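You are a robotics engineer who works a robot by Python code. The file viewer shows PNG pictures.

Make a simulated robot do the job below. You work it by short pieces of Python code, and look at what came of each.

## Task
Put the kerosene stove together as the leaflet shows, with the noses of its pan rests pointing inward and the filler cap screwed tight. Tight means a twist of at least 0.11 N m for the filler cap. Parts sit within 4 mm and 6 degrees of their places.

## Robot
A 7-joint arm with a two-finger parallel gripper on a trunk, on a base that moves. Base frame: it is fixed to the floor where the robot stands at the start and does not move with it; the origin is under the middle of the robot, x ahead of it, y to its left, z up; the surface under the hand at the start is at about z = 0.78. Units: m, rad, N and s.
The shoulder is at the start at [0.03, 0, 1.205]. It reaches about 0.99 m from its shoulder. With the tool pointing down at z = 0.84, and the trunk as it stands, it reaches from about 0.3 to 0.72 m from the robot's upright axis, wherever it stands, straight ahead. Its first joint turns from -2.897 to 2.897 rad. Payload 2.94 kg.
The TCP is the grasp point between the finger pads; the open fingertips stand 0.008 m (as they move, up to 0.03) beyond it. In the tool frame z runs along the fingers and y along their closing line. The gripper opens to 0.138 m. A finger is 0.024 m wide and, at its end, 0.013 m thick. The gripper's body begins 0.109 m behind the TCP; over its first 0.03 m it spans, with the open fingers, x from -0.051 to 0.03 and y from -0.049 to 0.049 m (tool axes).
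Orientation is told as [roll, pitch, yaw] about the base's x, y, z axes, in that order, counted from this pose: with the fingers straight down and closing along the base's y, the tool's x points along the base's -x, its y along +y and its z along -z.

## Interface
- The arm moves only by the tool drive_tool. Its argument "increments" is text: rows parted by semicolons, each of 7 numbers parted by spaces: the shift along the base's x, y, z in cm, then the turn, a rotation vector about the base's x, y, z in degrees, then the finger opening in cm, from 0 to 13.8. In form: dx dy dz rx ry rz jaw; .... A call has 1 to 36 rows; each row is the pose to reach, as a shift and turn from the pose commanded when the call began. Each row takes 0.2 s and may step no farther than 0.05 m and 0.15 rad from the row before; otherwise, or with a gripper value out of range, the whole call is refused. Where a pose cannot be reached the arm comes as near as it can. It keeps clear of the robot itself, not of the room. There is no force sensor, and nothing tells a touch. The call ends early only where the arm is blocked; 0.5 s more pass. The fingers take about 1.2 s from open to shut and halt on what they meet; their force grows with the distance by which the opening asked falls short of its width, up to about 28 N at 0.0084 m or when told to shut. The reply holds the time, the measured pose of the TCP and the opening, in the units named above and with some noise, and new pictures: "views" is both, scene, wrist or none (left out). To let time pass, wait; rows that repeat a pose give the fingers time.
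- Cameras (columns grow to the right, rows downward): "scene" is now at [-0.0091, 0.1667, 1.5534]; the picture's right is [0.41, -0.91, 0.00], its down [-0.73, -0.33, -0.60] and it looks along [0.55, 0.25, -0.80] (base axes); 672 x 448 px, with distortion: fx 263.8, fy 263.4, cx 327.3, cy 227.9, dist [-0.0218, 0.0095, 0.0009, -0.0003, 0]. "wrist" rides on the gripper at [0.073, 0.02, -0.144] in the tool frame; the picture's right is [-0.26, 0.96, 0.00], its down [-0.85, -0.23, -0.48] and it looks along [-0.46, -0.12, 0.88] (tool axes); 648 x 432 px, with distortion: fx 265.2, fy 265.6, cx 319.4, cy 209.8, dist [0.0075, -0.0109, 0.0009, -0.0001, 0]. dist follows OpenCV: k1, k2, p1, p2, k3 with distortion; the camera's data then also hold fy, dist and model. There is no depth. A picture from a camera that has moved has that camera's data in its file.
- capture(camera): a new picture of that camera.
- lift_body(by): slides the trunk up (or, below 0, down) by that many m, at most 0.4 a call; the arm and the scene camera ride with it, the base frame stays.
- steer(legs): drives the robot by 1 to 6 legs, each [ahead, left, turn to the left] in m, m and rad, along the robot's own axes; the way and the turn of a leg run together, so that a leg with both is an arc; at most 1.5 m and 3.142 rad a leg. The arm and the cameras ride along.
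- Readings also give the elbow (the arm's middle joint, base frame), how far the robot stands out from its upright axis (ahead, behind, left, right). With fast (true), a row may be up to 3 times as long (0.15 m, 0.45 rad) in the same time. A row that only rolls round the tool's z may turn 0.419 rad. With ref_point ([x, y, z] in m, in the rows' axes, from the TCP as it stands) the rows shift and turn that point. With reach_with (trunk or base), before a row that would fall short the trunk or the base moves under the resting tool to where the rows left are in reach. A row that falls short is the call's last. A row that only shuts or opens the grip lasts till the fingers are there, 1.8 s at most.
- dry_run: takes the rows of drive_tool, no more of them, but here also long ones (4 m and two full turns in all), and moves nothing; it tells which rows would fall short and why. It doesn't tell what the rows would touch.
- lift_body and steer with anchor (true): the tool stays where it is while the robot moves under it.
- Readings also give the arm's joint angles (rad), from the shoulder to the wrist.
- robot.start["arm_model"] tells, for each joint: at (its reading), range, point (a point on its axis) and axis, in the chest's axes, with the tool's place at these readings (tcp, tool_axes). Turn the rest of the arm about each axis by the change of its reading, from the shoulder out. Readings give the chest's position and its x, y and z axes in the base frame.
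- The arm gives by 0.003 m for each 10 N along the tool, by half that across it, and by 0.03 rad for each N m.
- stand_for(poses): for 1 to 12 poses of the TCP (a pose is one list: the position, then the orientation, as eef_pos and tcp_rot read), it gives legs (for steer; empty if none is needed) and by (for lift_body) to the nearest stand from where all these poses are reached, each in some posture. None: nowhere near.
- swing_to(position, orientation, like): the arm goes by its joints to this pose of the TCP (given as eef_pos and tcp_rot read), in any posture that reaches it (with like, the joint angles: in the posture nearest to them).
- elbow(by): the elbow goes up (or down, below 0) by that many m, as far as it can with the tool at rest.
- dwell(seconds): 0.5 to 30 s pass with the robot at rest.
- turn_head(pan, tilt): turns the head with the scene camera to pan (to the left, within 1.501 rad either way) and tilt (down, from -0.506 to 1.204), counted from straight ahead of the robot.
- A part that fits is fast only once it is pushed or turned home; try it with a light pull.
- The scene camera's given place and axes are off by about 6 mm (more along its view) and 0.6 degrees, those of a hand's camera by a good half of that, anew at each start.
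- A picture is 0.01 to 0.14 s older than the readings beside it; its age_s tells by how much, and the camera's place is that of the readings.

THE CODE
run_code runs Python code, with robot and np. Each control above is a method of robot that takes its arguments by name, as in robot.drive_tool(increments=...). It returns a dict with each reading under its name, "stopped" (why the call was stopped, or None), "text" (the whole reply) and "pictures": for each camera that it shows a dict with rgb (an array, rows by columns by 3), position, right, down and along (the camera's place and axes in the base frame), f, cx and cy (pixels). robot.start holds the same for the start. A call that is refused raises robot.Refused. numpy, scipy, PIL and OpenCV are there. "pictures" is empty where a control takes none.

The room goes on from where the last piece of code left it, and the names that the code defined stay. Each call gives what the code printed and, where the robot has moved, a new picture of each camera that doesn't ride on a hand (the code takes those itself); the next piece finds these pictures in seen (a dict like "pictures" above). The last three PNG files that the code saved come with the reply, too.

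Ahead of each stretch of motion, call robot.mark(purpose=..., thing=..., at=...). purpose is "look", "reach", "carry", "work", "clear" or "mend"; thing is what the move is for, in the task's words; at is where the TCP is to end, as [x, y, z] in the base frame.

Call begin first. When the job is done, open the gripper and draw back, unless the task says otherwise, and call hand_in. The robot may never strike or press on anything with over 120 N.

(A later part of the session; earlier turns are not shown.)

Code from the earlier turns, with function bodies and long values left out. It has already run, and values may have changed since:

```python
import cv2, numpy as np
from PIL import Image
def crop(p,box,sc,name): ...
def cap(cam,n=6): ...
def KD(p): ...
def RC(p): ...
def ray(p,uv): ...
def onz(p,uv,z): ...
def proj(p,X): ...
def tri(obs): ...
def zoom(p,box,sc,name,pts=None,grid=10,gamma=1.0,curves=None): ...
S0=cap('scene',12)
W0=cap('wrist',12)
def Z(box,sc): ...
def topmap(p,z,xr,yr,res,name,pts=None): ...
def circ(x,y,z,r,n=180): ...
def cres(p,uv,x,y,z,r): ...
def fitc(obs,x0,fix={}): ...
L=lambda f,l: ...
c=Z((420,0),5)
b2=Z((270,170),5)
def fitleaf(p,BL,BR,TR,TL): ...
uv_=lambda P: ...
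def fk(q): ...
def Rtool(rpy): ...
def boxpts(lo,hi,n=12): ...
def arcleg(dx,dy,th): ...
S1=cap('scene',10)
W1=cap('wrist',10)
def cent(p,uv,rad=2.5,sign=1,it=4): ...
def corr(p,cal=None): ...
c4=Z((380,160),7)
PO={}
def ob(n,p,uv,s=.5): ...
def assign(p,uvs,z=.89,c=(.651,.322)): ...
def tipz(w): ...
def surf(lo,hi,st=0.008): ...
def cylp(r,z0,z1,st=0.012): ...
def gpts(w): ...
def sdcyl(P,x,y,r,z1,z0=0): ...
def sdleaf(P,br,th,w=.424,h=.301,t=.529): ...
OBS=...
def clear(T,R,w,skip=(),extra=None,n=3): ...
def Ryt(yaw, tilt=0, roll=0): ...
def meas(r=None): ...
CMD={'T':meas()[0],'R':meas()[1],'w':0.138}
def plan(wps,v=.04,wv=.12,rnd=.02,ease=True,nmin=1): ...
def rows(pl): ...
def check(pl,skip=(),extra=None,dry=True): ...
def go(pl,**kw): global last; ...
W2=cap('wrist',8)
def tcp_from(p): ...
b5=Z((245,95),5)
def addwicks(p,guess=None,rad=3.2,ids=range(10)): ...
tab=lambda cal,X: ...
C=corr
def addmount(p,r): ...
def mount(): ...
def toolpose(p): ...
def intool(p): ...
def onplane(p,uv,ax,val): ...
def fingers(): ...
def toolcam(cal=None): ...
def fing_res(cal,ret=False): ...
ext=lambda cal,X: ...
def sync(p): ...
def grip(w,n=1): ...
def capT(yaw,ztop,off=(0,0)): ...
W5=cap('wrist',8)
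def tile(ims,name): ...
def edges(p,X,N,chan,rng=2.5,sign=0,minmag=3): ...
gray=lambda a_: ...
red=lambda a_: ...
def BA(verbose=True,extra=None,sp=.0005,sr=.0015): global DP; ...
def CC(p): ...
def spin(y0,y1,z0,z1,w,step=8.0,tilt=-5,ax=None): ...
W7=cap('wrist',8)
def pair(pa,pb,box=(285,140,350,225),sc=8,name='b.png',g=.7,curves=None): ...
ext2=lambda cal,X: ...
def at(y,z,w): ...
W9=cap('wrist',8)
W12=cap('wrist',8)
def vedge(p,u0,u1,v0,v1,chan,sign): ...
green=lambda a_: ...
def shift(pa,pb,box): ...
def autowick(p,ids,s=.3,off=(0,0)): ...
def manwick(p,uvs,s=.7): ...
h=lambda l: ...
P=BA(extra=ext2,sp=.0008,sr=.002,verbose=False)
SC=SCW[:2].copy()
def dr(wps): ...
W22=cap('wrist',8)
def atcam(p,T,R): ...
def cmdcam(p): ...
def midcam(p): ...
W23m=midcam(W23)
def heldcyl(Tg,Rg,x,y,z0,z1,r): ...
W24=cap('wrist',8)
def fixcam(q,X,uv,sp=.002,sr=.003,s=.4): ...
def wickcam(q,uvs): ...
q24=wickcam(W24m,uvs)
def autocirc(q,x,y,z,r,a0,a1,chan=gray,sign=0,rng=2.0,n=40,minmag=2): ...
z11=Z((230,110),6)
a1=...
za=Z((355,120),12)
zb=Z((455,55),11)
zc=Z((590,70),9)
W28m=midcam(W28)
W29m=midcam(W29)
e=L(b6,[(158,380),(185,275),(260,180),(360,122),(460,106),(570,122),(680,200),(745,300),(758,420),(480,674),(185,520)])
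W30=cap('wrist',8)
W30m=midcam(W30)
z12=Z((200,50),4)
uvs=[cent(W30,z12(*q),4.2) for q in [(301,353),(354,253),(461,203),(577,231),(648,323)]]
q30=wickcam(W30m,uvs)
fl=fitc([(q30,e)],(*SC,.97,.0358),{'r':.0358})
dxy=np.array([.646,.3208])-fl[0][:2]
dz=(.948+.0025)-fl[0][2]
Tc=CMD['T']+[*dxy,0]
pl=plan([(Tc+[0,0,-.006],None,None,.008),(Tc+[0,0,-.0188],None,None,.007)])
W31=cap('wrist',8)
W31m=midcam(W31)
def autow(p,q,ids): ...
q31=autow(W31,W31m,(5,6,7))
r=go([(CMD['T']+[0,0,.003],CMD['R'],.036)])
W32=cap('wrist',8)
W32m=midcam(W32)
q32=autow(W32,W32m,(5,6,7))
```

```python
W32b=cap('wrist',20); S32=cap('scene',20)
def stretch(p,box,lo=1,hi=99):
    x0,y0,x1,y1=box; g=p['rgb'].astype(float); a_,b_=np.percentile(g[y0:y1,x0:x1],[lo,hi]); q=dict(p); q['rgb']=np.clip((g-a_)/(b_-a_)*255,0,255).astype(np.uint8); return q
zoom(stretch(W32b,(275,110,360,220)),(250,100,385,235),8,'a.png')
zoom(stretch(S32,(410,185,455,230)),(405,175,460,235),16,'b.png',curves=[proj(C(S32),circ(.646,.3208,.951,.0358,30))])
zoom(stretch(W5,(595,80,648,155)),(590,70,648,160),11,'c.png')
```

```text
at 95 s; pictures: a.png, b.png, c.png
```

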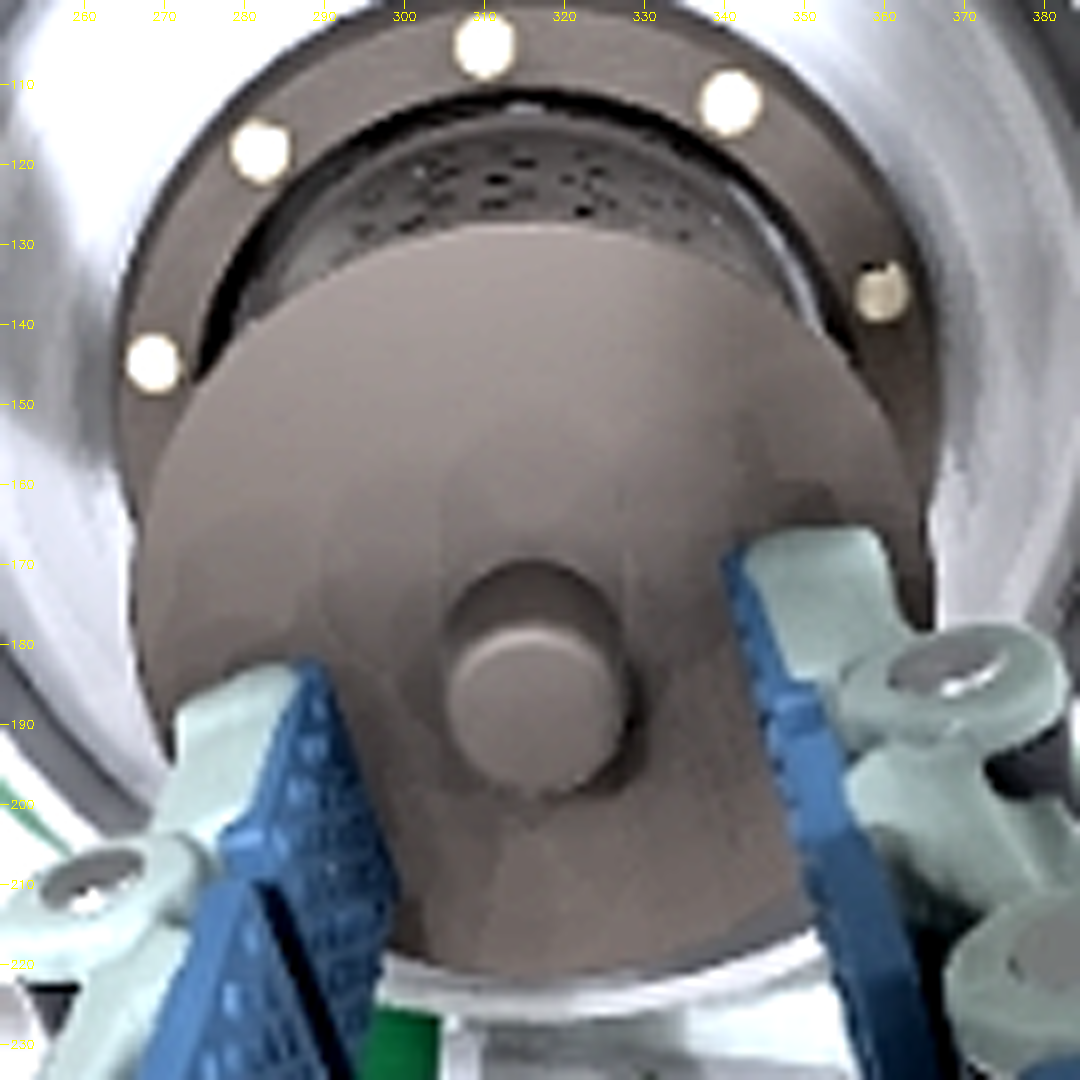

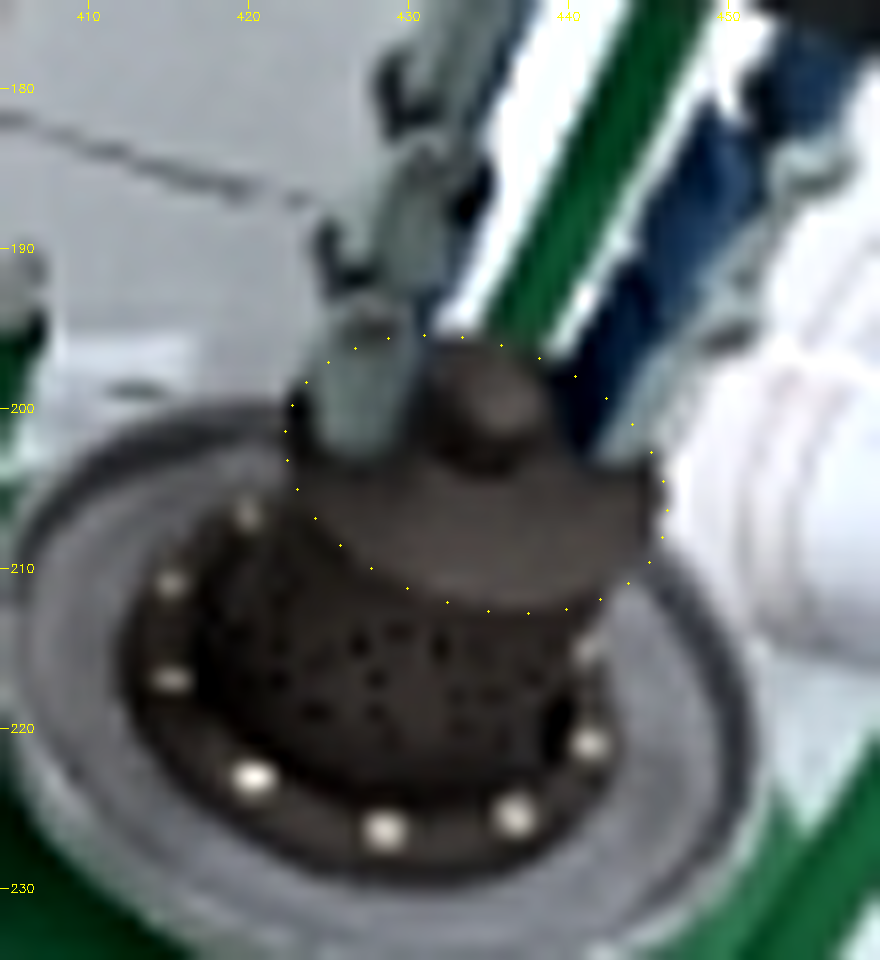

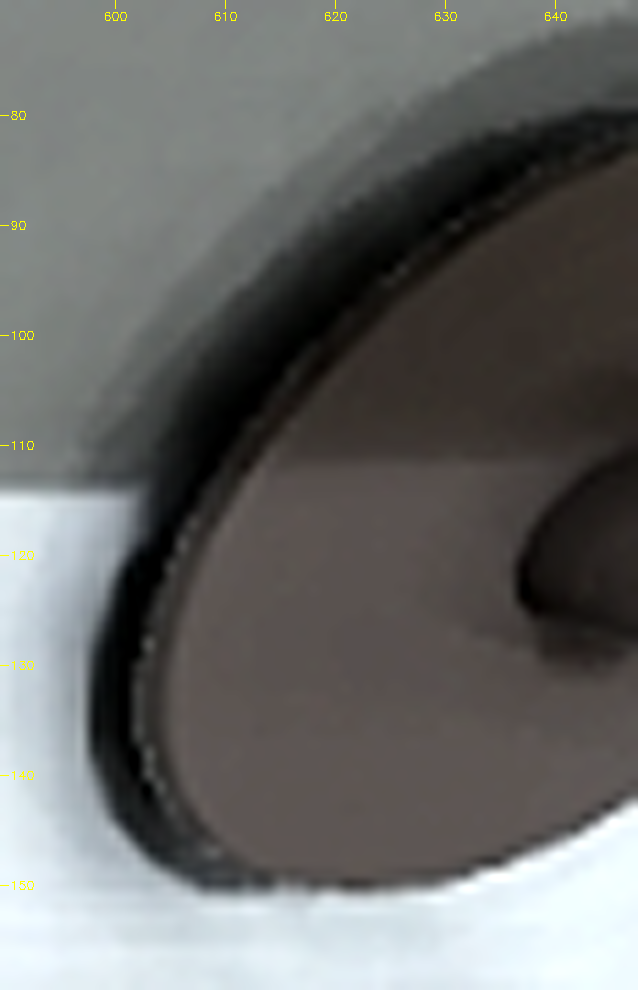

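```python
def wickS(p,ids):
    q=C(p); uvs=[cent(p,proj(q,P['wick%d'%i]),1.8,it=6) for i in ids]; return fixcam(q,[P['wick%d'%i] for i in ids],uvs,s=.2)
qs=wickS(S32,(4,5,6,7))
zA=Z((250,100),8); zB=Z((405,175),16)
eW=L(zA,[(131,590),(150,478),(215,360),(320,277),(430,232),(540,221),(660,240),(780,300),(880,400),(928,510),(937,600),(420,960),(540,975),(660,962),(790,908),(165,752)])
eS=L(zB,[(300,495),(345,548),(420,592),(520,610),(600,596),(655,535),(666,490),(285,430)])
print('placed',fitc([(q32,eW),(qs,eS)],(*SC,.95,.0358)))
zz=Z((240,100),6)
e28=L(zz,[(243,400),(280,255),(370,185),(490,160),(630,205),(720,320),(640,575),(490,628),(380,603),(300,545)])
q28=fixcam(W28m,[P['lab2']],[(71,75)],s=1.5)
o_=[(CC(W1),L(za,[(138,450),(190,305),(290,220),(420,183),(560,230),(636,380),(590,550),(470,648),(350,669),(200,610)])),(CC(W0),L(zb,[(112,480),(150,585),(290,652),(460,600),(590,470),(648,300),(610,170)])),(CC(W5),L(zc,[(515,125),(380,195),(260,315),(160,460),(135,580),(180,695),(290,727),(420,700),(515,658)]))]
print('table',fitc(o_+[(W28m,e28)],(.42,.508,.79,.036)))
for rr in (.0358,.0362,.0366): print(rr,fitc([(q32,eW)],(*SC,.95,.0358),{'r':rr}),fitc([(W29m,e)],(.42,.51,.7875,.036),{'r':rr}),fitc([(W28m,e28)],(.42,.51,.7875,.036),{'r':rr}))
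kn=L(zA,[(447,705),(470,650),(535,624),(600,645),(622,700),(600,770),(537,795),(470,765)])
print('knob',fitc([(q32,kn)],(*SC,.968,.008),{'z':.969}))
zC=Z((590,70),11)
print('under edge',fitc([(CC(W5),L(zC,[(135,680),(145,600),(190,510),(290,370),(400,262),(520,185)]))],(.4205,.508,.785,.0358),{'x':.4205,'y':.508,'r':.0358}),fitc([(CC(W5),L(zC,[(166,700),(185,585),(225,515),(320,370),(430,265),(540,190)]))],(.4205,.508,.785,.0358),{'x':.4205,'y':.508,'r':.0358}),fitc([(CC(W5),L(zC,[(90,700),(105,600),(130,545),(130,835)]))],(.4205,.508,.785,.0358),{'x':.4205,'y':.508,'r':.0358}))
```

```text
fixcam [-0.1 -0.1 -0. ] [ 0.5 -0.1  0.3] res 0.12
placed (array([0.6445, 0.322 , 0.953 , 0.0361]), 0.38)
fixcam [-0.1 -0.2 -0. ] [-0.1  0.  -0.1] res 0.08
table (array([0.4203, 0.509 , 0.7862, 0.0358]), 0.5)
0.0358 (array([0.6441, 0.3218, 0.9543, 0.0358]), 0.41) (array([0.4224, 0.5103, 0.7873, 0.0358]), 0.39) (array([0.4199, 0.5092, 0.787 , 0.0358]), 0.41)
0.0362 (array([0.6447, 0.3221, 0.9523, 0.0362]), 0.41) (array([0.4226, 0.511 , 0.7854, 0.0362]), 0.39) (array([0.4202, 0.51  , 0.7845, 0.0362]), 0.41)
0.0366 (array([0.6454, 0.3225, 0.9503, 0.0366]), 0.41) (array([0.4229, 0.5117, 0.7834, 0.0366]), 0.39) (array([0.4204, 0.5108, 0.782 , 0.0366]), 0.41)
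knob (array([0.6448, 0.3223, 0.969 , 0.0076]), 0.29)
under edge (array([0.4205, 0.508 , 0.7841, 0.0358]), 0.27) (array([0.4205, 0.508 , 0.787 , 0.0358]), 0.32) (array([0.4205, 0.508 , 0.7794, 0.0358]), 0.96)
at 95 s; pictures: none, as the robot has not moved
```

```python
zoom(stretch(W24,(280,80,380,240)),(240,80,400,240),7,'a.png',grid=20,curves=[proj(q24,circ(*SC,.882,.0715,60)),proj(q24,circ(*SC,.882,.030,40))])
zoom(stretch(W12,(480,20,640,220)),(470,10,648,250),5,'b.png',grid=20,curves=[proj(CC(W12),circ(*SC,.882,.0715,60)),proj(CC(W12),circ(*SC,.882,.030,40))])
ims=[]
for p,(u,v) in ((W5,(474,41)),(W7,(182,214)),(W22,(329,304)),(W9,(147,2))):
    v0=max(0,v-15); zoom(p,(u-15,v0,u+15,v0+30),12,'/tmp/t.bmp',grid=5); ims.append(np.array(Image.open('/tmp/t.bmp')))
Image.fromarray(np.concatenate(ims,1)).save('c.png')
```

```text
at 95 s; pictures: a.png, b.png, c.png
```

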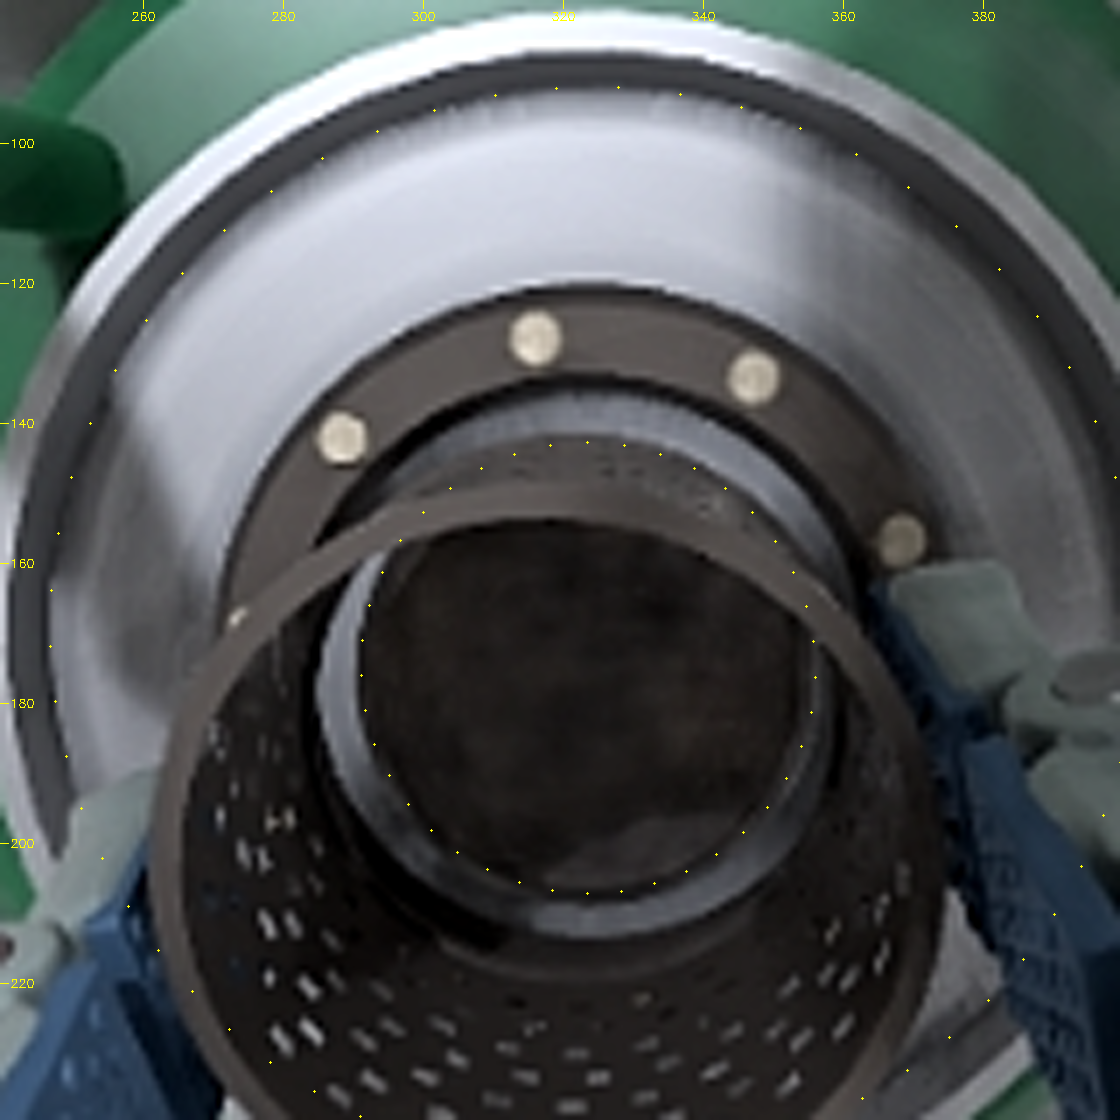

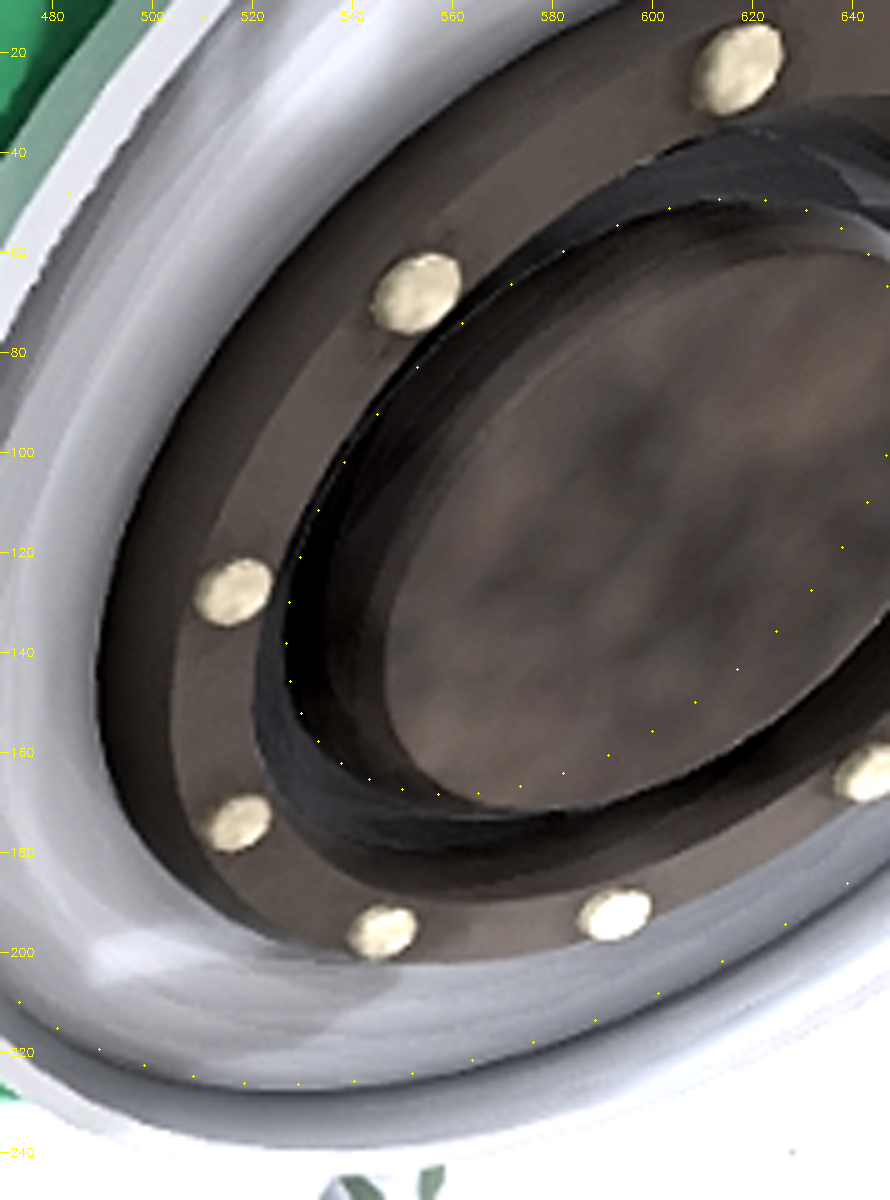

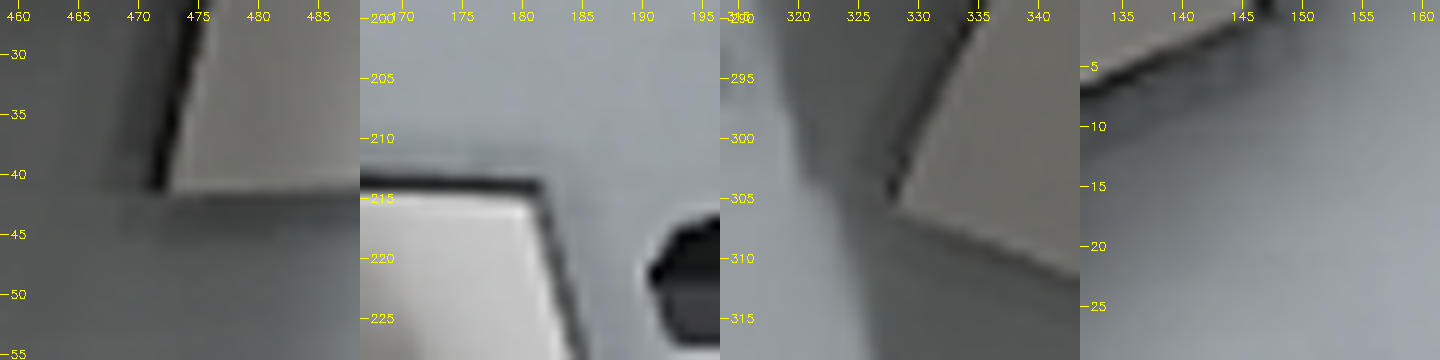

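```python
ob('foot',W5,(471,41.3),.4);ob('foot',W7,(181.7,213.3),.4);ob('foot',W22,(327.3,305),.4)
ob('rack3',W22,(240,307),3); PO['rack3'].pop()
tab0=tab; tab=lambda cal,X:np.array([(X['leafBR'][2]-X['foot'][2])/.003])
Pb=BA(extra=ext2,sp=.0008,sr=.002,verbose=False)
for n in ('foot','rack1','rack2','rack3','rack4','leafBR','wick4'): print(n,Pb[n].round(4),[round(float(np.linalg.norm(proj(CC(p),Pb[n])-uv)),1) for p,uv,s in PO[n]])
# inner sleeve height from its own top and bottom edges in the hand
for nm,q,z0,c0 in (('23',W23m,.8447,(.2968,.179)),('24',q24,.9716,(.6479,.3205))):
    ei=autocirc(q,*c0,z0,.0319,0,360,rng=3,sign=1,n=72); eo=autocirc(q,*c0,z0,.0344,-20,120,rng=3,n=30)
    print(nm,fitc([(q,ei)],(*c0,z0,.0319),{'r':.0319}),fitc([(q,L(z11,[(325,420),(345,520),(420,610),(550,649),(680,610),(760,520),(783,440)]))],(*c0,z0-.064,.032),{'r':.0319}))
```

```text
cost 56.41895067543767 385 w [-2.  -2.3 -0.1 -4.6 -4.4 -3.7] [0.4 0.6 1.  1.7 1.8 2.2] s [ 1.4  2.1  3.1  4.1 -7.9 -5.5]
foot [0.4268 0.3041 0.7786] [0.6, 0.8, 0.4]
rack1 [0.3726 0.2248 0.7801] [0.1, 0.6, 0.3, 0.1]
rack2 [0.3977 0.1713 0.7814] [0.4, 0.4, 0.1, 0.6, 0.4]
rack3 [0.505  0.2233 0.7856] [0.5, 0.5, 0.2, 0.3, 0.3]
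rack4 [0.4798 0.2766 0.7866] [0.9, 0.4, 0.5, 0.3, 0.8]
leafBR [0.2479 0.2331 0.7805] [0.5, 0.3, 1.7, 1.1, 2.4]
wick4 [0.6113 0.3469 0.8925] [0.1, 0.1, 0.1, 0.1, 0.2, 0.4, 0.1, 0.2]
23 (array([0.2967, 0.1792, 0.8464, 0.0319]), 1.34) (array([0.2963, 0.1773, 0.7801, 0.0319]), 0.25)
24 (array([0.6485, 0.3207, 0.9703, 0.0319]), 0.57) (array([0.6462, 0.3202, 0.9072, 0.0319]), 0.25)
at 95 s; pictures: none, as the robot has not moved
```

```python
P=Pb
otop=[(CC(W2),L(b5,[(116,955),(150,880),(270,835),(380,875),(425,965),(380,1040),(270,1069),(165,1040)])),(CC(S1),L(c4,[(810,460),(840,416),(900,404),(1000,445),(1052,525),(1020,572),(960,586),(860,542)])),(CC(W0),L(b2,[(70,865),(110,808),(195,783),(285,812),(318,862),(95,908)])),(CC(W5),h([(238,668),(262,630),(330,614),(385,628),(290,718),(360,731),(250,695)]))]
print('outer top',fitc(otop,(0.8,0.11,.89,0.045)))
print('outer bot',fitc([(CC(W2),L(b5,[(156,780),(190,718),(285,682),(375,712),(412,765)])),(CC(S1),L(c4,[(716,580),(745,640),(805,677)])),(CC(W0),L(b2,[(92,680),(125,632),(195,614),(275,635),(308,685)])),(CC(W5),h([(320,540),(345,519),(380,513),(425,524),(460,560)]))],(0.8,0.11,.78,0.045)))
dtop=[(CC(S0),L(a1,[(89,250),(120,197),(200,174),(270,197),(288,240),(250,292),(170,311),(110,292)])),(CC(W0),L(c,[(488,990),(520,870),(600,775),(720,700),(860,668),(980,715),(1014,820),(960,950),(860,1042)])),(CC(W1),h([(747,510),(770,462),(835,441),(895,460),(917,500),(895,555),(835,576),(775,558)])),(q28,h([(150,640),(185,575),(290,546),(400,562),(200,725),(280,773),(545,700)]))]
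print('drum top',fitc(dtop,(0.55,0.555,.9,0.06)))
print('drum bot',fitc([(CC(W0),L(c,[(293,830),(340,725),(430,640),(560,601),(640,606)])),(CC(W1),h([(730,455),(750,410),(800,386),(850,395)])),(q28,h([(350,413),(420,398),(480,408)]))],(0.55,0.555,.78,0.06),{'z':.78}))
```

```text
outer top (array([0.8215, 0.1007, 0.8601, 0.0551]), 1.75)
outer bot (array([0.8117, 0.1053, 0.7783, 0.0513]), 0.36)
Traceback (most recent call last):
  File "code74", line 6, in <module>
    dtop=[(CC(S0),L(a1,[(89,250),(120,197),(200,174),(270,197),(288,240),(250,292),(170,311),(110,292)])),(CC(W0),L(c,[(488,990),(520,870),(600,775),(720,700),(860,668),(980,715),(1014,820),(960,950),(860,1042)])),(CC(W1),h([(747,510),(770,462),(835,441),(895,460),(917,500),(895,555),(835,576),(775,558)])),(q28,h([(150,640),(185,575),(290,546),(400,562),(200,725),(280,773),(545,700)]))]
                  ~^^^^^^^^^^^^^^^^^^^^^^^^^^^^^^^^^^^^^^^^^^^^^^^^^^^^^^^^^^^^^^^^^^^^^^^^^^^^^^^^^^^^^
  File "code6", line 17, in <lambda>
    L=lambda f,l:[f(*q) for q in l]
                  ~^^^^
TypeError: 'int' object is not callable
at 95 s; pictures: none, as the robot has not moved
```

```python
a1=Z((250,140),5); c=Z((420,0),5)
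otop[3]=(CC(W5),h([(238,668),(262,630),(290,718),(360,731),(250,695)]))
print('outer top',fitc(otop,(0.8,0.11,.89,0.045)),fitc(otop[:3],(0.8,0.11,.89,0.045)))
dtop=[(CC(S0),L(a1,[(89,250),(120,197),(200,174),(270,197),(288,240),(250,292),(170,311),(110,292)])),(CC(W0),L(c,[(488,990),(520,870),(600,775),(720,700),(860,668),(980,715),(1014,820),(960,950),(860,1042)])),(CC(W1),h([(747,510),(770,462),(835,441),(895,460),(917,500),(895,555),(835,576),(775,558)])),(q28,h([(150,640),(185,575),(290,546),(400,562),(200,725),(280,773),(545,700)]))]
print('drum top',fitc(dtop,(0.55,0.555,.9,0.06)))
print('drum bot',fitc([(CC(W0),L(c,[(293,830),(340,725),(430,640),(560,601),(640,606)])),(CC(W1),h([(730,455),(750,410),(800,386),(850,395)])),(q28,h([(350,413),(420,398),(480,408)]))],(0.55,0.555,.78,0.06),{'z':.78}))
OBS['innerP']=lambda P:np.minimum(sdcyl(P,*SC,.037,.954),sdcyl(P,*SC,.009,.97))
OBS['outer']=lambda P:sdcyl(P,.812,.1053,.052,.87)
for yaw in (10,20,30):
  for tilt in (-10,-5,0):
    R=Ryt(yaw,tilt); T=np.array([.812,.1053,.855])-R@[0,0,.010]
    print(yaw,tilt,clear(T,R,.124,skip=('outer','table'),n=2),dr([((.7,.25,1.08),Ryt(30,0),.06),(T+[0,0,.15],R,.12),(T,R,.12)])[:150])
```

```text
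outer top (array([0.8181, 0.1019, 0.8648, 0.0531]), 0.79) (array([0.8129, 0.1043, 0.871 , 0.0524]), 0.41)
drum top (array([0.5566, 0.5691, 0.8827, 0.0701]), 1.26)
drum bot (array([0.5566, 0.5685, 0.78  , 0.0707]), 0.77)
10 -10 [(0.047, 'body', 'wall'), (0.0571, 'fing', 'wall')] every row is in reach
10 -5 [(0.0364, 'body', 'wall'), (0.0553, 'fing', 'wall')] every row is in reach
10 0 [(0.0261, 'body', 'wall'), (0.0403, 'wrist', 'wall')] every row is in reach
20 -10 [(0.0544, 'body', 'wall'), (0.07, 'tip', 'wall')] every row is in reach
20 -5 [(0.0435, 'body', 'wall'), (0.0597, 'wrist', 'wall')] every row is in reach
20 0 [(0.033, 'body', 'wall'), (0.0402, 'wrist', 'wall')] every row is in reach
30 -10 [(0.0508, 'body', 'wall'), (0.063, 'tip', 'tray')] every row is in reach
30 -5 [(0.04, 'body', 'wall'), (0.0599, 'wrist', 'wall')] every row is in reach
30 0 [(0.0295, 'body', 'wall'), (0.0405, 'wrist', 'wall')] every row is in reach
at 95 s; pictures: scene
```

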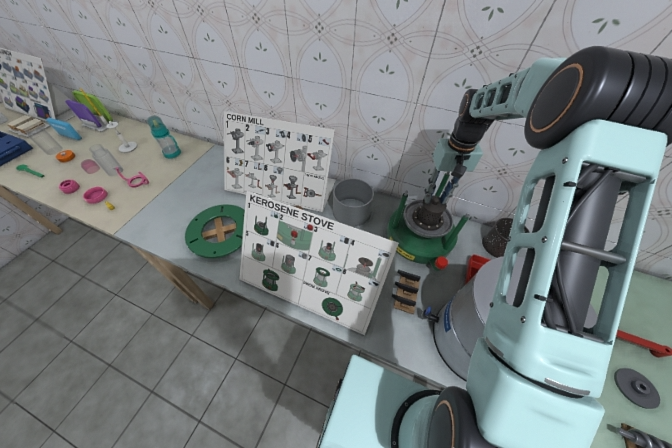

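```python
Rg=Ryt(20,-5); OC=np.array([.812,.105]); Tg=np.r_[OC,.857]-Rg@[0,0,.008]
T_=CMD['T'].copy()
pl=plan([(T_+[0,0,.04],None,.04,.03),((.69,.26,1.07),Ryt(35,-2),.075),((.78,.14,1.05),Ryt(22,-5),.115),(Tg+[0,0,.12],Rg,.126),(Tg+[0,0,.055],Rg,.126,.03)])
check(pl)
robot.mark(purpose='reach',thing='outer sleeve',at=Tg.round(4).tolist())
```

```text
rows 13 clear [((0.0082, 0), ('tip', 'innerP')), ((0.027, 0), ('fing', 'innerP')), ((0.0371, 12), ('tip', 'outer')), ((0.0435, 11), ('body', 'wall')), ((0.0477, 0), ('fing', 'legs'))]
every row is in reach
at 95 s; pictures: scene
```

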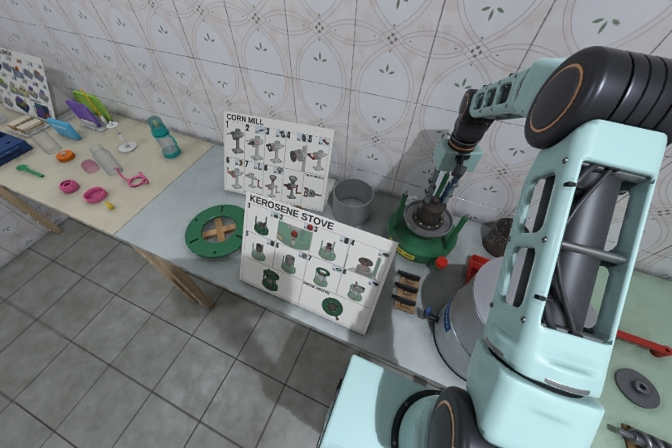

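```python
r=go(pl)
W33=cap('wrist',8); W33m=midcam(W33); W33c=cmdcam(W33); print(toolpose(W33)[0]-CMD['T'])
zoom(W33,(0,0,648,432),2,'a.png',grid=50,gamma=.8)
zoom(W33,(220,100,420,290),5,'b.png',grid=20,gamma=.6,curves=[proj(W33m,circ(*OC,.871,.052,60)),proj(W33m,circ(*OC,.78,.052,60))])
```

```text
t 98.3 pos [0.8112 0.104  0.9178] err mm [-0.1 -0.8 -2.2] rot err [0.32 0.13 0.08] w 0.1255 q [0.293, 1.129, 0.03, 0.946, -0.003, 0.984, -0.239] elbow [0.4718, 0.0563, 1.3296] trunk 1.2051
[ 0.00202057 -0.00042807 -0.00321832]
at 98 s; pictures: scene, a.png, b.png
```

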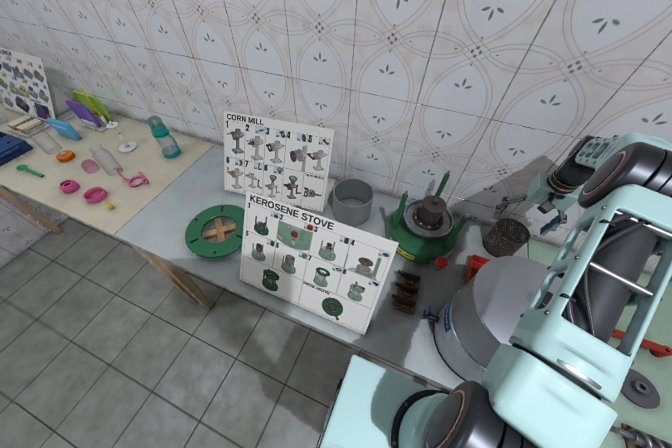

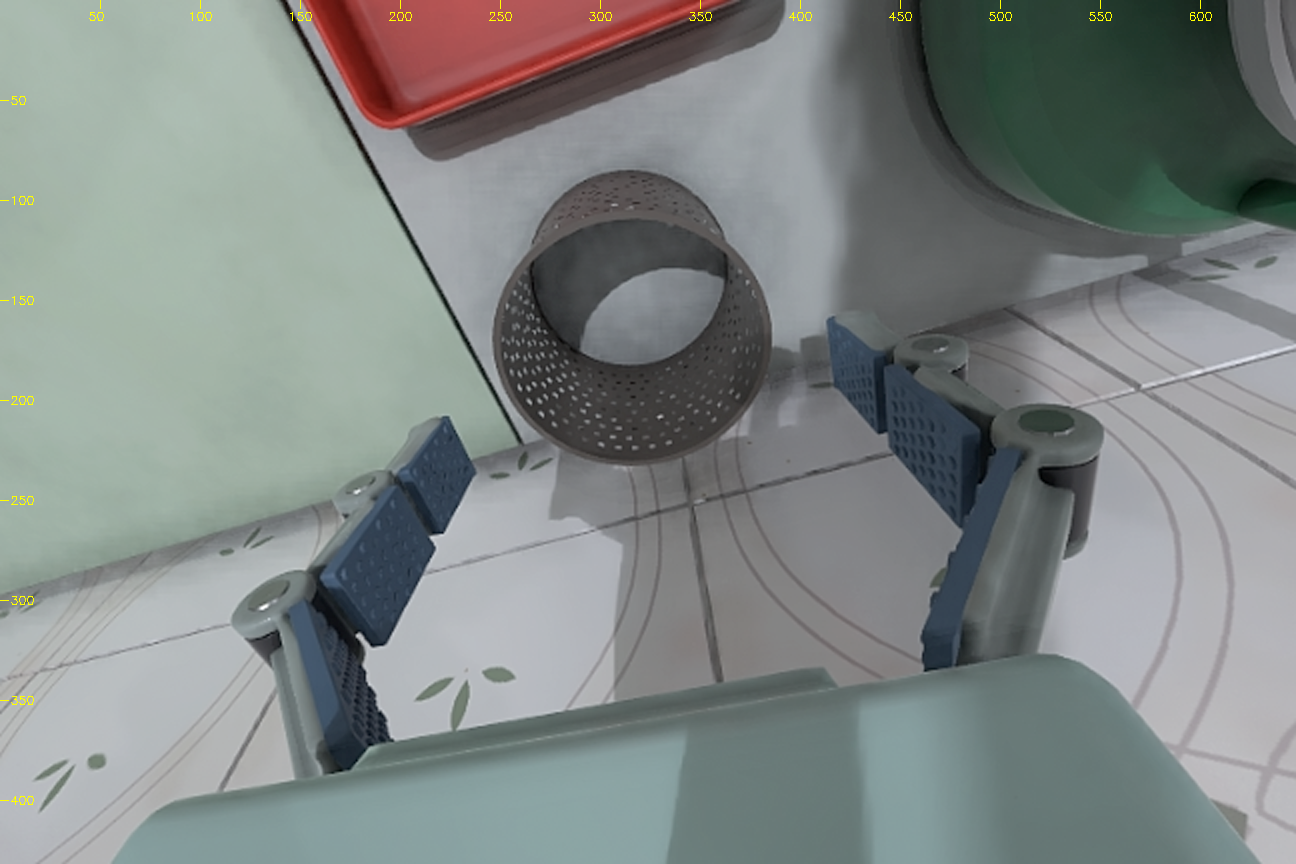

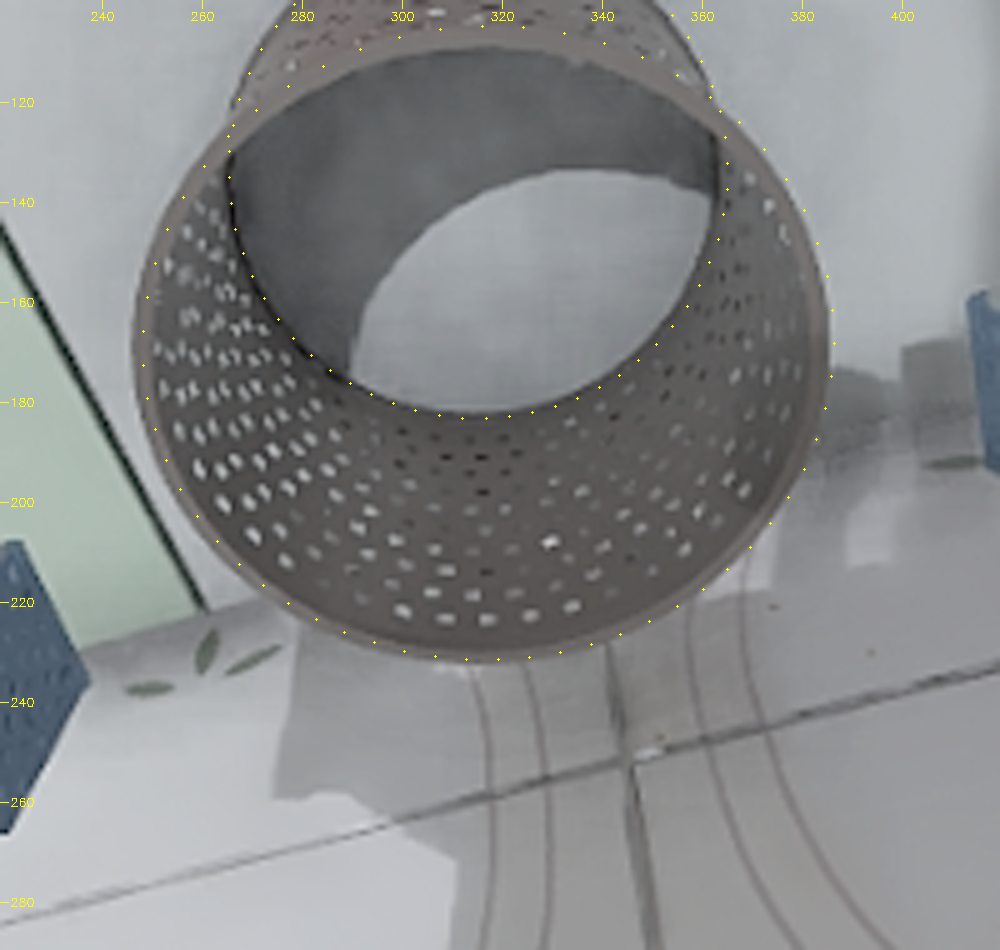

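```python
eo=autocirc(W33m,*OC,.871,.052,-95,135,rng=3,sign=1,n=50)
f1=fitc([(W33m,eo)],(*OC,.871,.052),{'r':.0524}); f2=fitc([(W33c,eo)],(*OC,.871,.052),{'r':.0524}); print(f1,f2)
eb=autocirc(W33m,*OC,.78,.052,150,250,rng=3,sign=1,n=30); print(fitc([(W33m,eb)],(*OC,.78,.052),{'r':.0524,'z':.78}))
Tg=np.r_[f2[0][:2],f2[0][2]-.014]-Rg@[0,0,.008]; OT=f2[0][:3].copy(); print(Tg)
pl=plan([(Tg,Rg,.122,.022)]); pl+=[(Tg,Rg,.097),(Tg,Rg,.097)]; check(pl,skip=('outer',))
r=go(pl)
W34=cap('wrist',8); W34m=midcam(W34); W34c=cmdcam(W34)
zoom(W34,(200,90,440,310),4,'b.png',grid=20,gamma=.6,curves=[proj(W34c,circ(*OT,.0524,60))])
```

```text
(array([0.8122, 0.1039, 0.8714, 0.0524]), 0.66) (array([0.8118, 0.104 , 0.8728, 0.0524]), 0.65)
(array([0.8126, 0.1038, 0.78  , 0.0524]), 0.1)
[0.8111448  0.10376153 0.86676956]
rows 6 clear [((0.0436, 0), ('body', 'wall')), ((0.0597, 0), ('wrist', 'wall')), ((0.0626, 4), ('tip', 'table')), ((0.0647, 4), ('tip', 'tray')), ((0.0699, 0), ('fing', 'wall'))]
every row is in reach
t 100.4 pos [0.8113 0.1042 0.8668] err mm [0.2 0.4 0. ] rot err [0.28 0.24 0.08] w 0.1061 q [0.295, 1.218, 0.03, 0.923, -0.003, 0.918, -0.243] elbow [0.4797, 0.0563, 1.2979] trunk 1.2051
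at 100 s; pictures: scene, b.png
```

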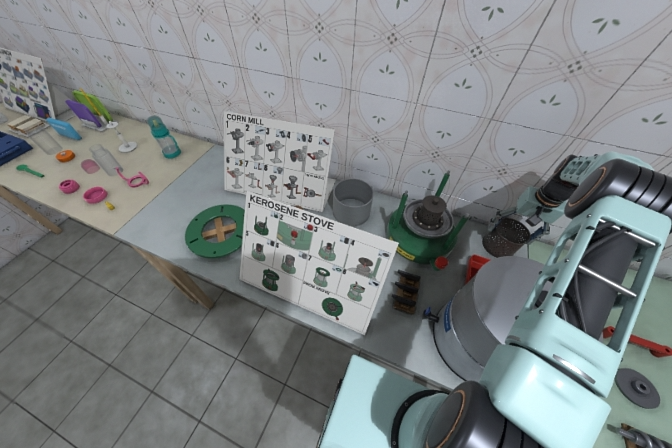

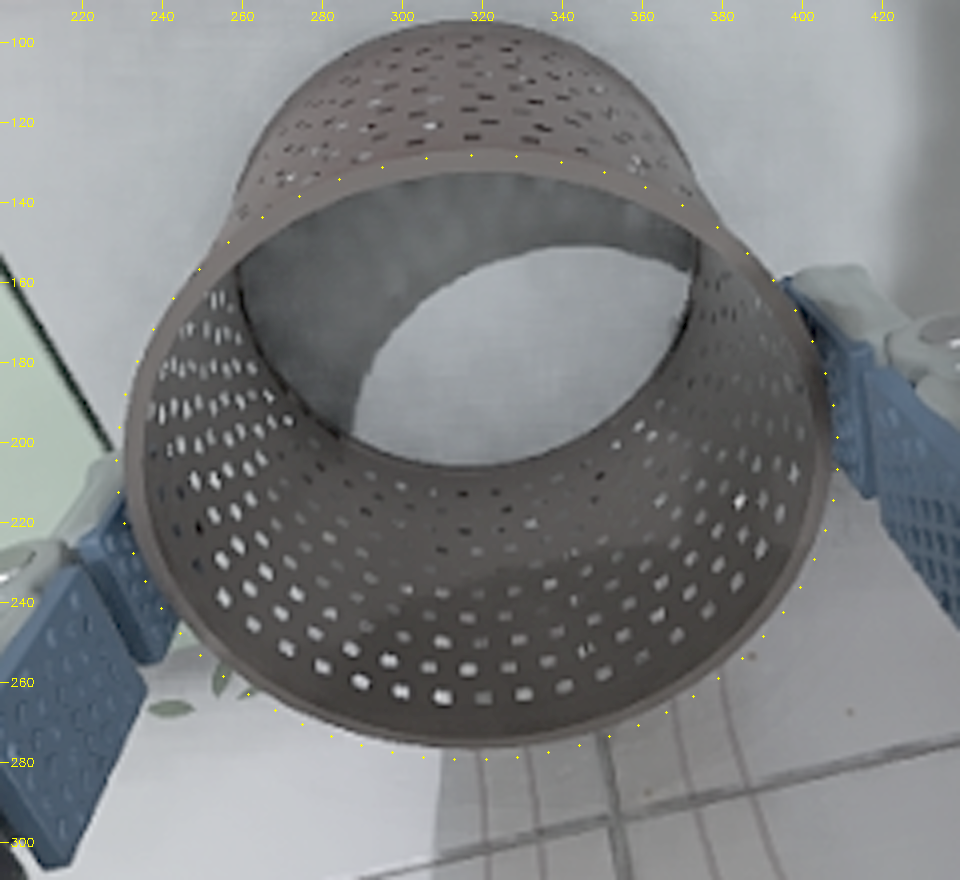

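```python
z13=Z((200,90),4)
otp=L(z13,[(124,450),(140,355),(200,262),(300,190),(470,147),(620,175),(740,250),(810,345),(832,450),(800,570),(710,670),(590,730),(465,747),(330,722),(215,655),(150,560)])
obt=L(z13,[(237,195),(270,120),(350,50),(465,20),(580,45),(655,110),(692,185)])
obi=L(z13,[(238,275),(262,360),(340,435),(465,466),(590,430),(670,350),(697,260)])
ft=fitc([(W34c,otp)],(*OT,.053),{'r':.053}); fb=fitc([(W34c,obt)],(*OC,.78,.053),{'r':.053,'z':.7805}); fi=fitc([(W34c,obi)],(*OC,.78,.05),{'z':.7805}); print(ft,fb,fi)
botO=(np.r_[(fb[0][:2]+fi[0][:2]+ft[0][:2])/3,.780]-CMD['T'])@CMD['R']; print(botO)
held=heldcyl(CMD['T'],CMD['R'],*ft[0][:2],.78,.871,.053); OBS.pop('outer')
Rp=Ryt(17,-5); Th=np.r_[SC,.902]-Rp@botO; print(Th)
pl=plan([(Tg+[-.003,.003,.12],Rg,None,.035),((.765,.175,1.07),Ryt(19,-5),None),((.69,.272,1.095),Rp,None),(Th+[0,0,.10],Rp,None,.025),(Th,Rp,None,.022)])
check([(T,R,.106) for T,R,w in pl],extra=held,skip=(('held','table'),))
```

```text
(array([0.8131, 0.1042, 0.8682, 0.053 ]), 0.5) (array([0.8131, 0.1041, 0.7805, 0.053 ]), 0.74) (array([0.8116, 0.1037, 0.7805, 0.0508]), 0.5)
[ 0.00611898 -0.00027362  0.08656566]
[0.64426219 0.32090157 0.98876956]
rows 19 clear [((0.009, 18), ('held', 'tank')), ((0.0098, 0), ('held', 'tray')), ((0.0155, 15), ('held', 'innerP')), ((0.0209, 18), ('tip', 'innerP')), ((0.0268, 10), ('held', 'legs'))]
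every row is in reach
at 100 s; pictures: scene
```

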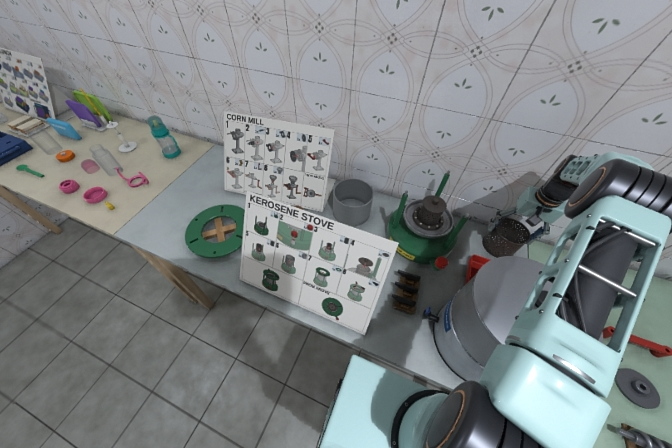

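```python
robot.mark(purpose='carry',thing='outer sleeve',at=(Th-[0,0,.02]).round(4).tolist())
r=go(pl)
W35=cap('wrist',8); W35m=midcam(W35); print(toolpose(W35)[0]-CMD['T'])
zoom(W35,(200,30,440,310),4,'b.png',grid=20,gamma=.6,curves=[proj(W35m,circ(*SC,.902+.088,.053,60)),proj(W35m,circ(*SC,.902,.053,60)),proj(W35m,circ(*SC,.8915,.0783,60)),proj(W35m,circ(.6445,.322,.953,.036,40))],pts=proj(W35m,np.array([P['wick%d'%i] for i in range(10)])))
print(shift(W34,W35,(260,215,390,275)))
```

```text
t 104.6 pos [0.6423 0.3202 0.987 ] err mm [-2.  -0.7 -1.8] rot err [0.32 0.11 0.05] w 0.1061 q [-0.112, 0.749, 0.047, 1.48, -0.065, 0.827, 0.279] elbow [0.367, 0.1534, 1.4409] trunk 1.2029
[-0.00067432 -0.0024432  -0.00167703]
(array([-0.06, -0.01]), 0.855)
at 105 s; pictures: scene, b.png
```

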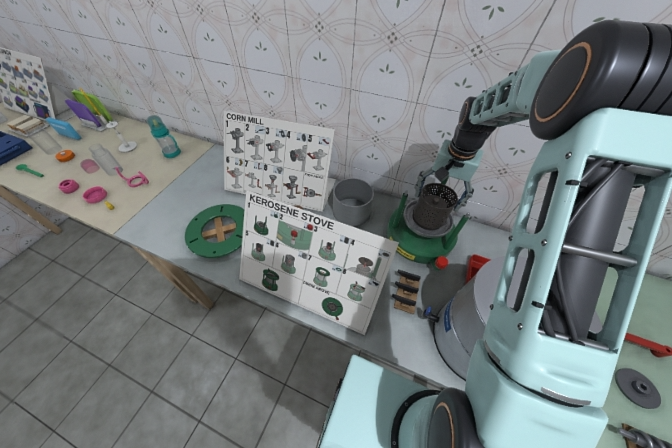

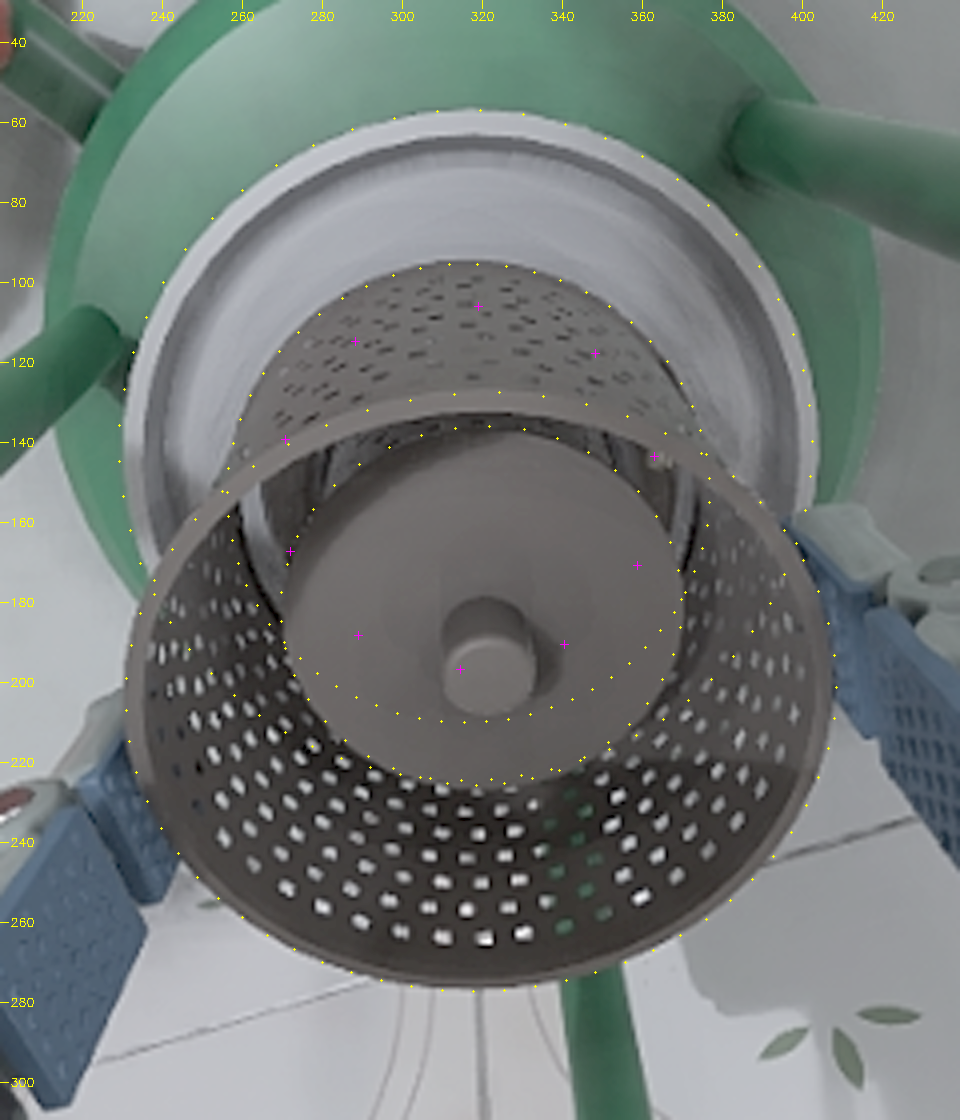

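```python
PANZ=.8913
def pancam(q,a0,a1,usez=True):
    e_=autocirc(q,*SC,PANZ,.0783,a0,a1,rng=3,n=60); f=fitc([(q,e_)],(*SC,.89,.078),{'r':.0783} if usez else {'r':.0783,'z':PANZ}); d=np.r_[SC,PANZ]-f[0][:3]
    q2=dict(q); q2['position']=q['position']+d; print('pancam',len(e_),f[1],(d*1000).round(1)); return q2
q35=pancam(W35m,110,285)
ft=fitc([(q35,otp)],(*SC,.99,.053),{'r':.053}); zb_=ft[0][2]-.088
fb=fitc([(q35,obt)],(*SC,zb_,.053),{'r':.053,'z':zb_}); fi=fitc([(q35,obi)],(*SC,zb_,.05),{'z':zb_}); print(ft,fb,fi)
dxy=SC-(ft[0][:2]+fb[0][:2]+fi[0][:2])/3; print(dxy,zb_)
```

```text
pancam 60 0.15 [ 0. -1. -1.]
(array([0.6456, 0.3194, 0.9883, 0.053 ]), 0.54) (array([0.6455, 0.3196, 0.9003, 0.053 ]), 0.7) (array([0.6441, 0.3193, 0.9003, 0.0508]), 0.48)
[0.00066121 0.00163023] 0.9003
at 105 s; pictures: none, as the robot has not moved
```

```python
Tc=CMD['T']+[*dxy,0]
pl=plan([(Tc+[0,0,-.005],None,None,.007),(Tc+[0,0,-.018],None,None,.007)])
r=go(pl)
W36=cap('wrist',8); W36m=midcam(W36); print(toolpose(W36)[0]-CMD['T'],r['chest axes'])
q36=pancam(W36m,110,285)
ft=fitc([(q36,otp)],(*SC,.97,.053),{'r':.053}); zb_=ft[0][2]-.088
print(ft,fitc([(q36,obt)],(*SC,zb_,.053),{'r':.053,'z':zb_}),zb_,shift(W35,W36,(260,215,390,275)))
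zoom(W36,(200,30,440,310),4,'b.png',grid=20,gamma=.6,curves=[proj(q36,circ(*SC,.882,.053,60)),proj(q36,circ(.6445,.322,.953,.036,40))])
```

```text
t 105.6 pos [0.6455 0.3226 0.97  ] err mm [ 0.6  0.1 -0.8] rot err [0.21 0.08 0.04] w 0.1061 q [-0.115, 0.78, 0.044, 1.475, -0.066, 0.803, 0.283] elbow [0.3733, 0.1579, 1.4379] trunk 1.2029
[-7.98902944e-06 -9.19809096e-04  4.34365647e-04] [[0.9247, 0.3807, 0.0001], [-0.3807, 0.9247, 0.0], [-0.0001, 0.0, 1.0]]
pancam 60 0.11 [-0.5 -1.3  0.9]
(array([0.6465, 0.3213, 0.973 , 0.053 ]), 0.53) (array([0.6465, 0.3214, 0.885 , 0.053 ]), 0.71) 0.885 (array([-0.01,  0.03]), 0.917)
at 106 s; pictures: scene, b.png
```

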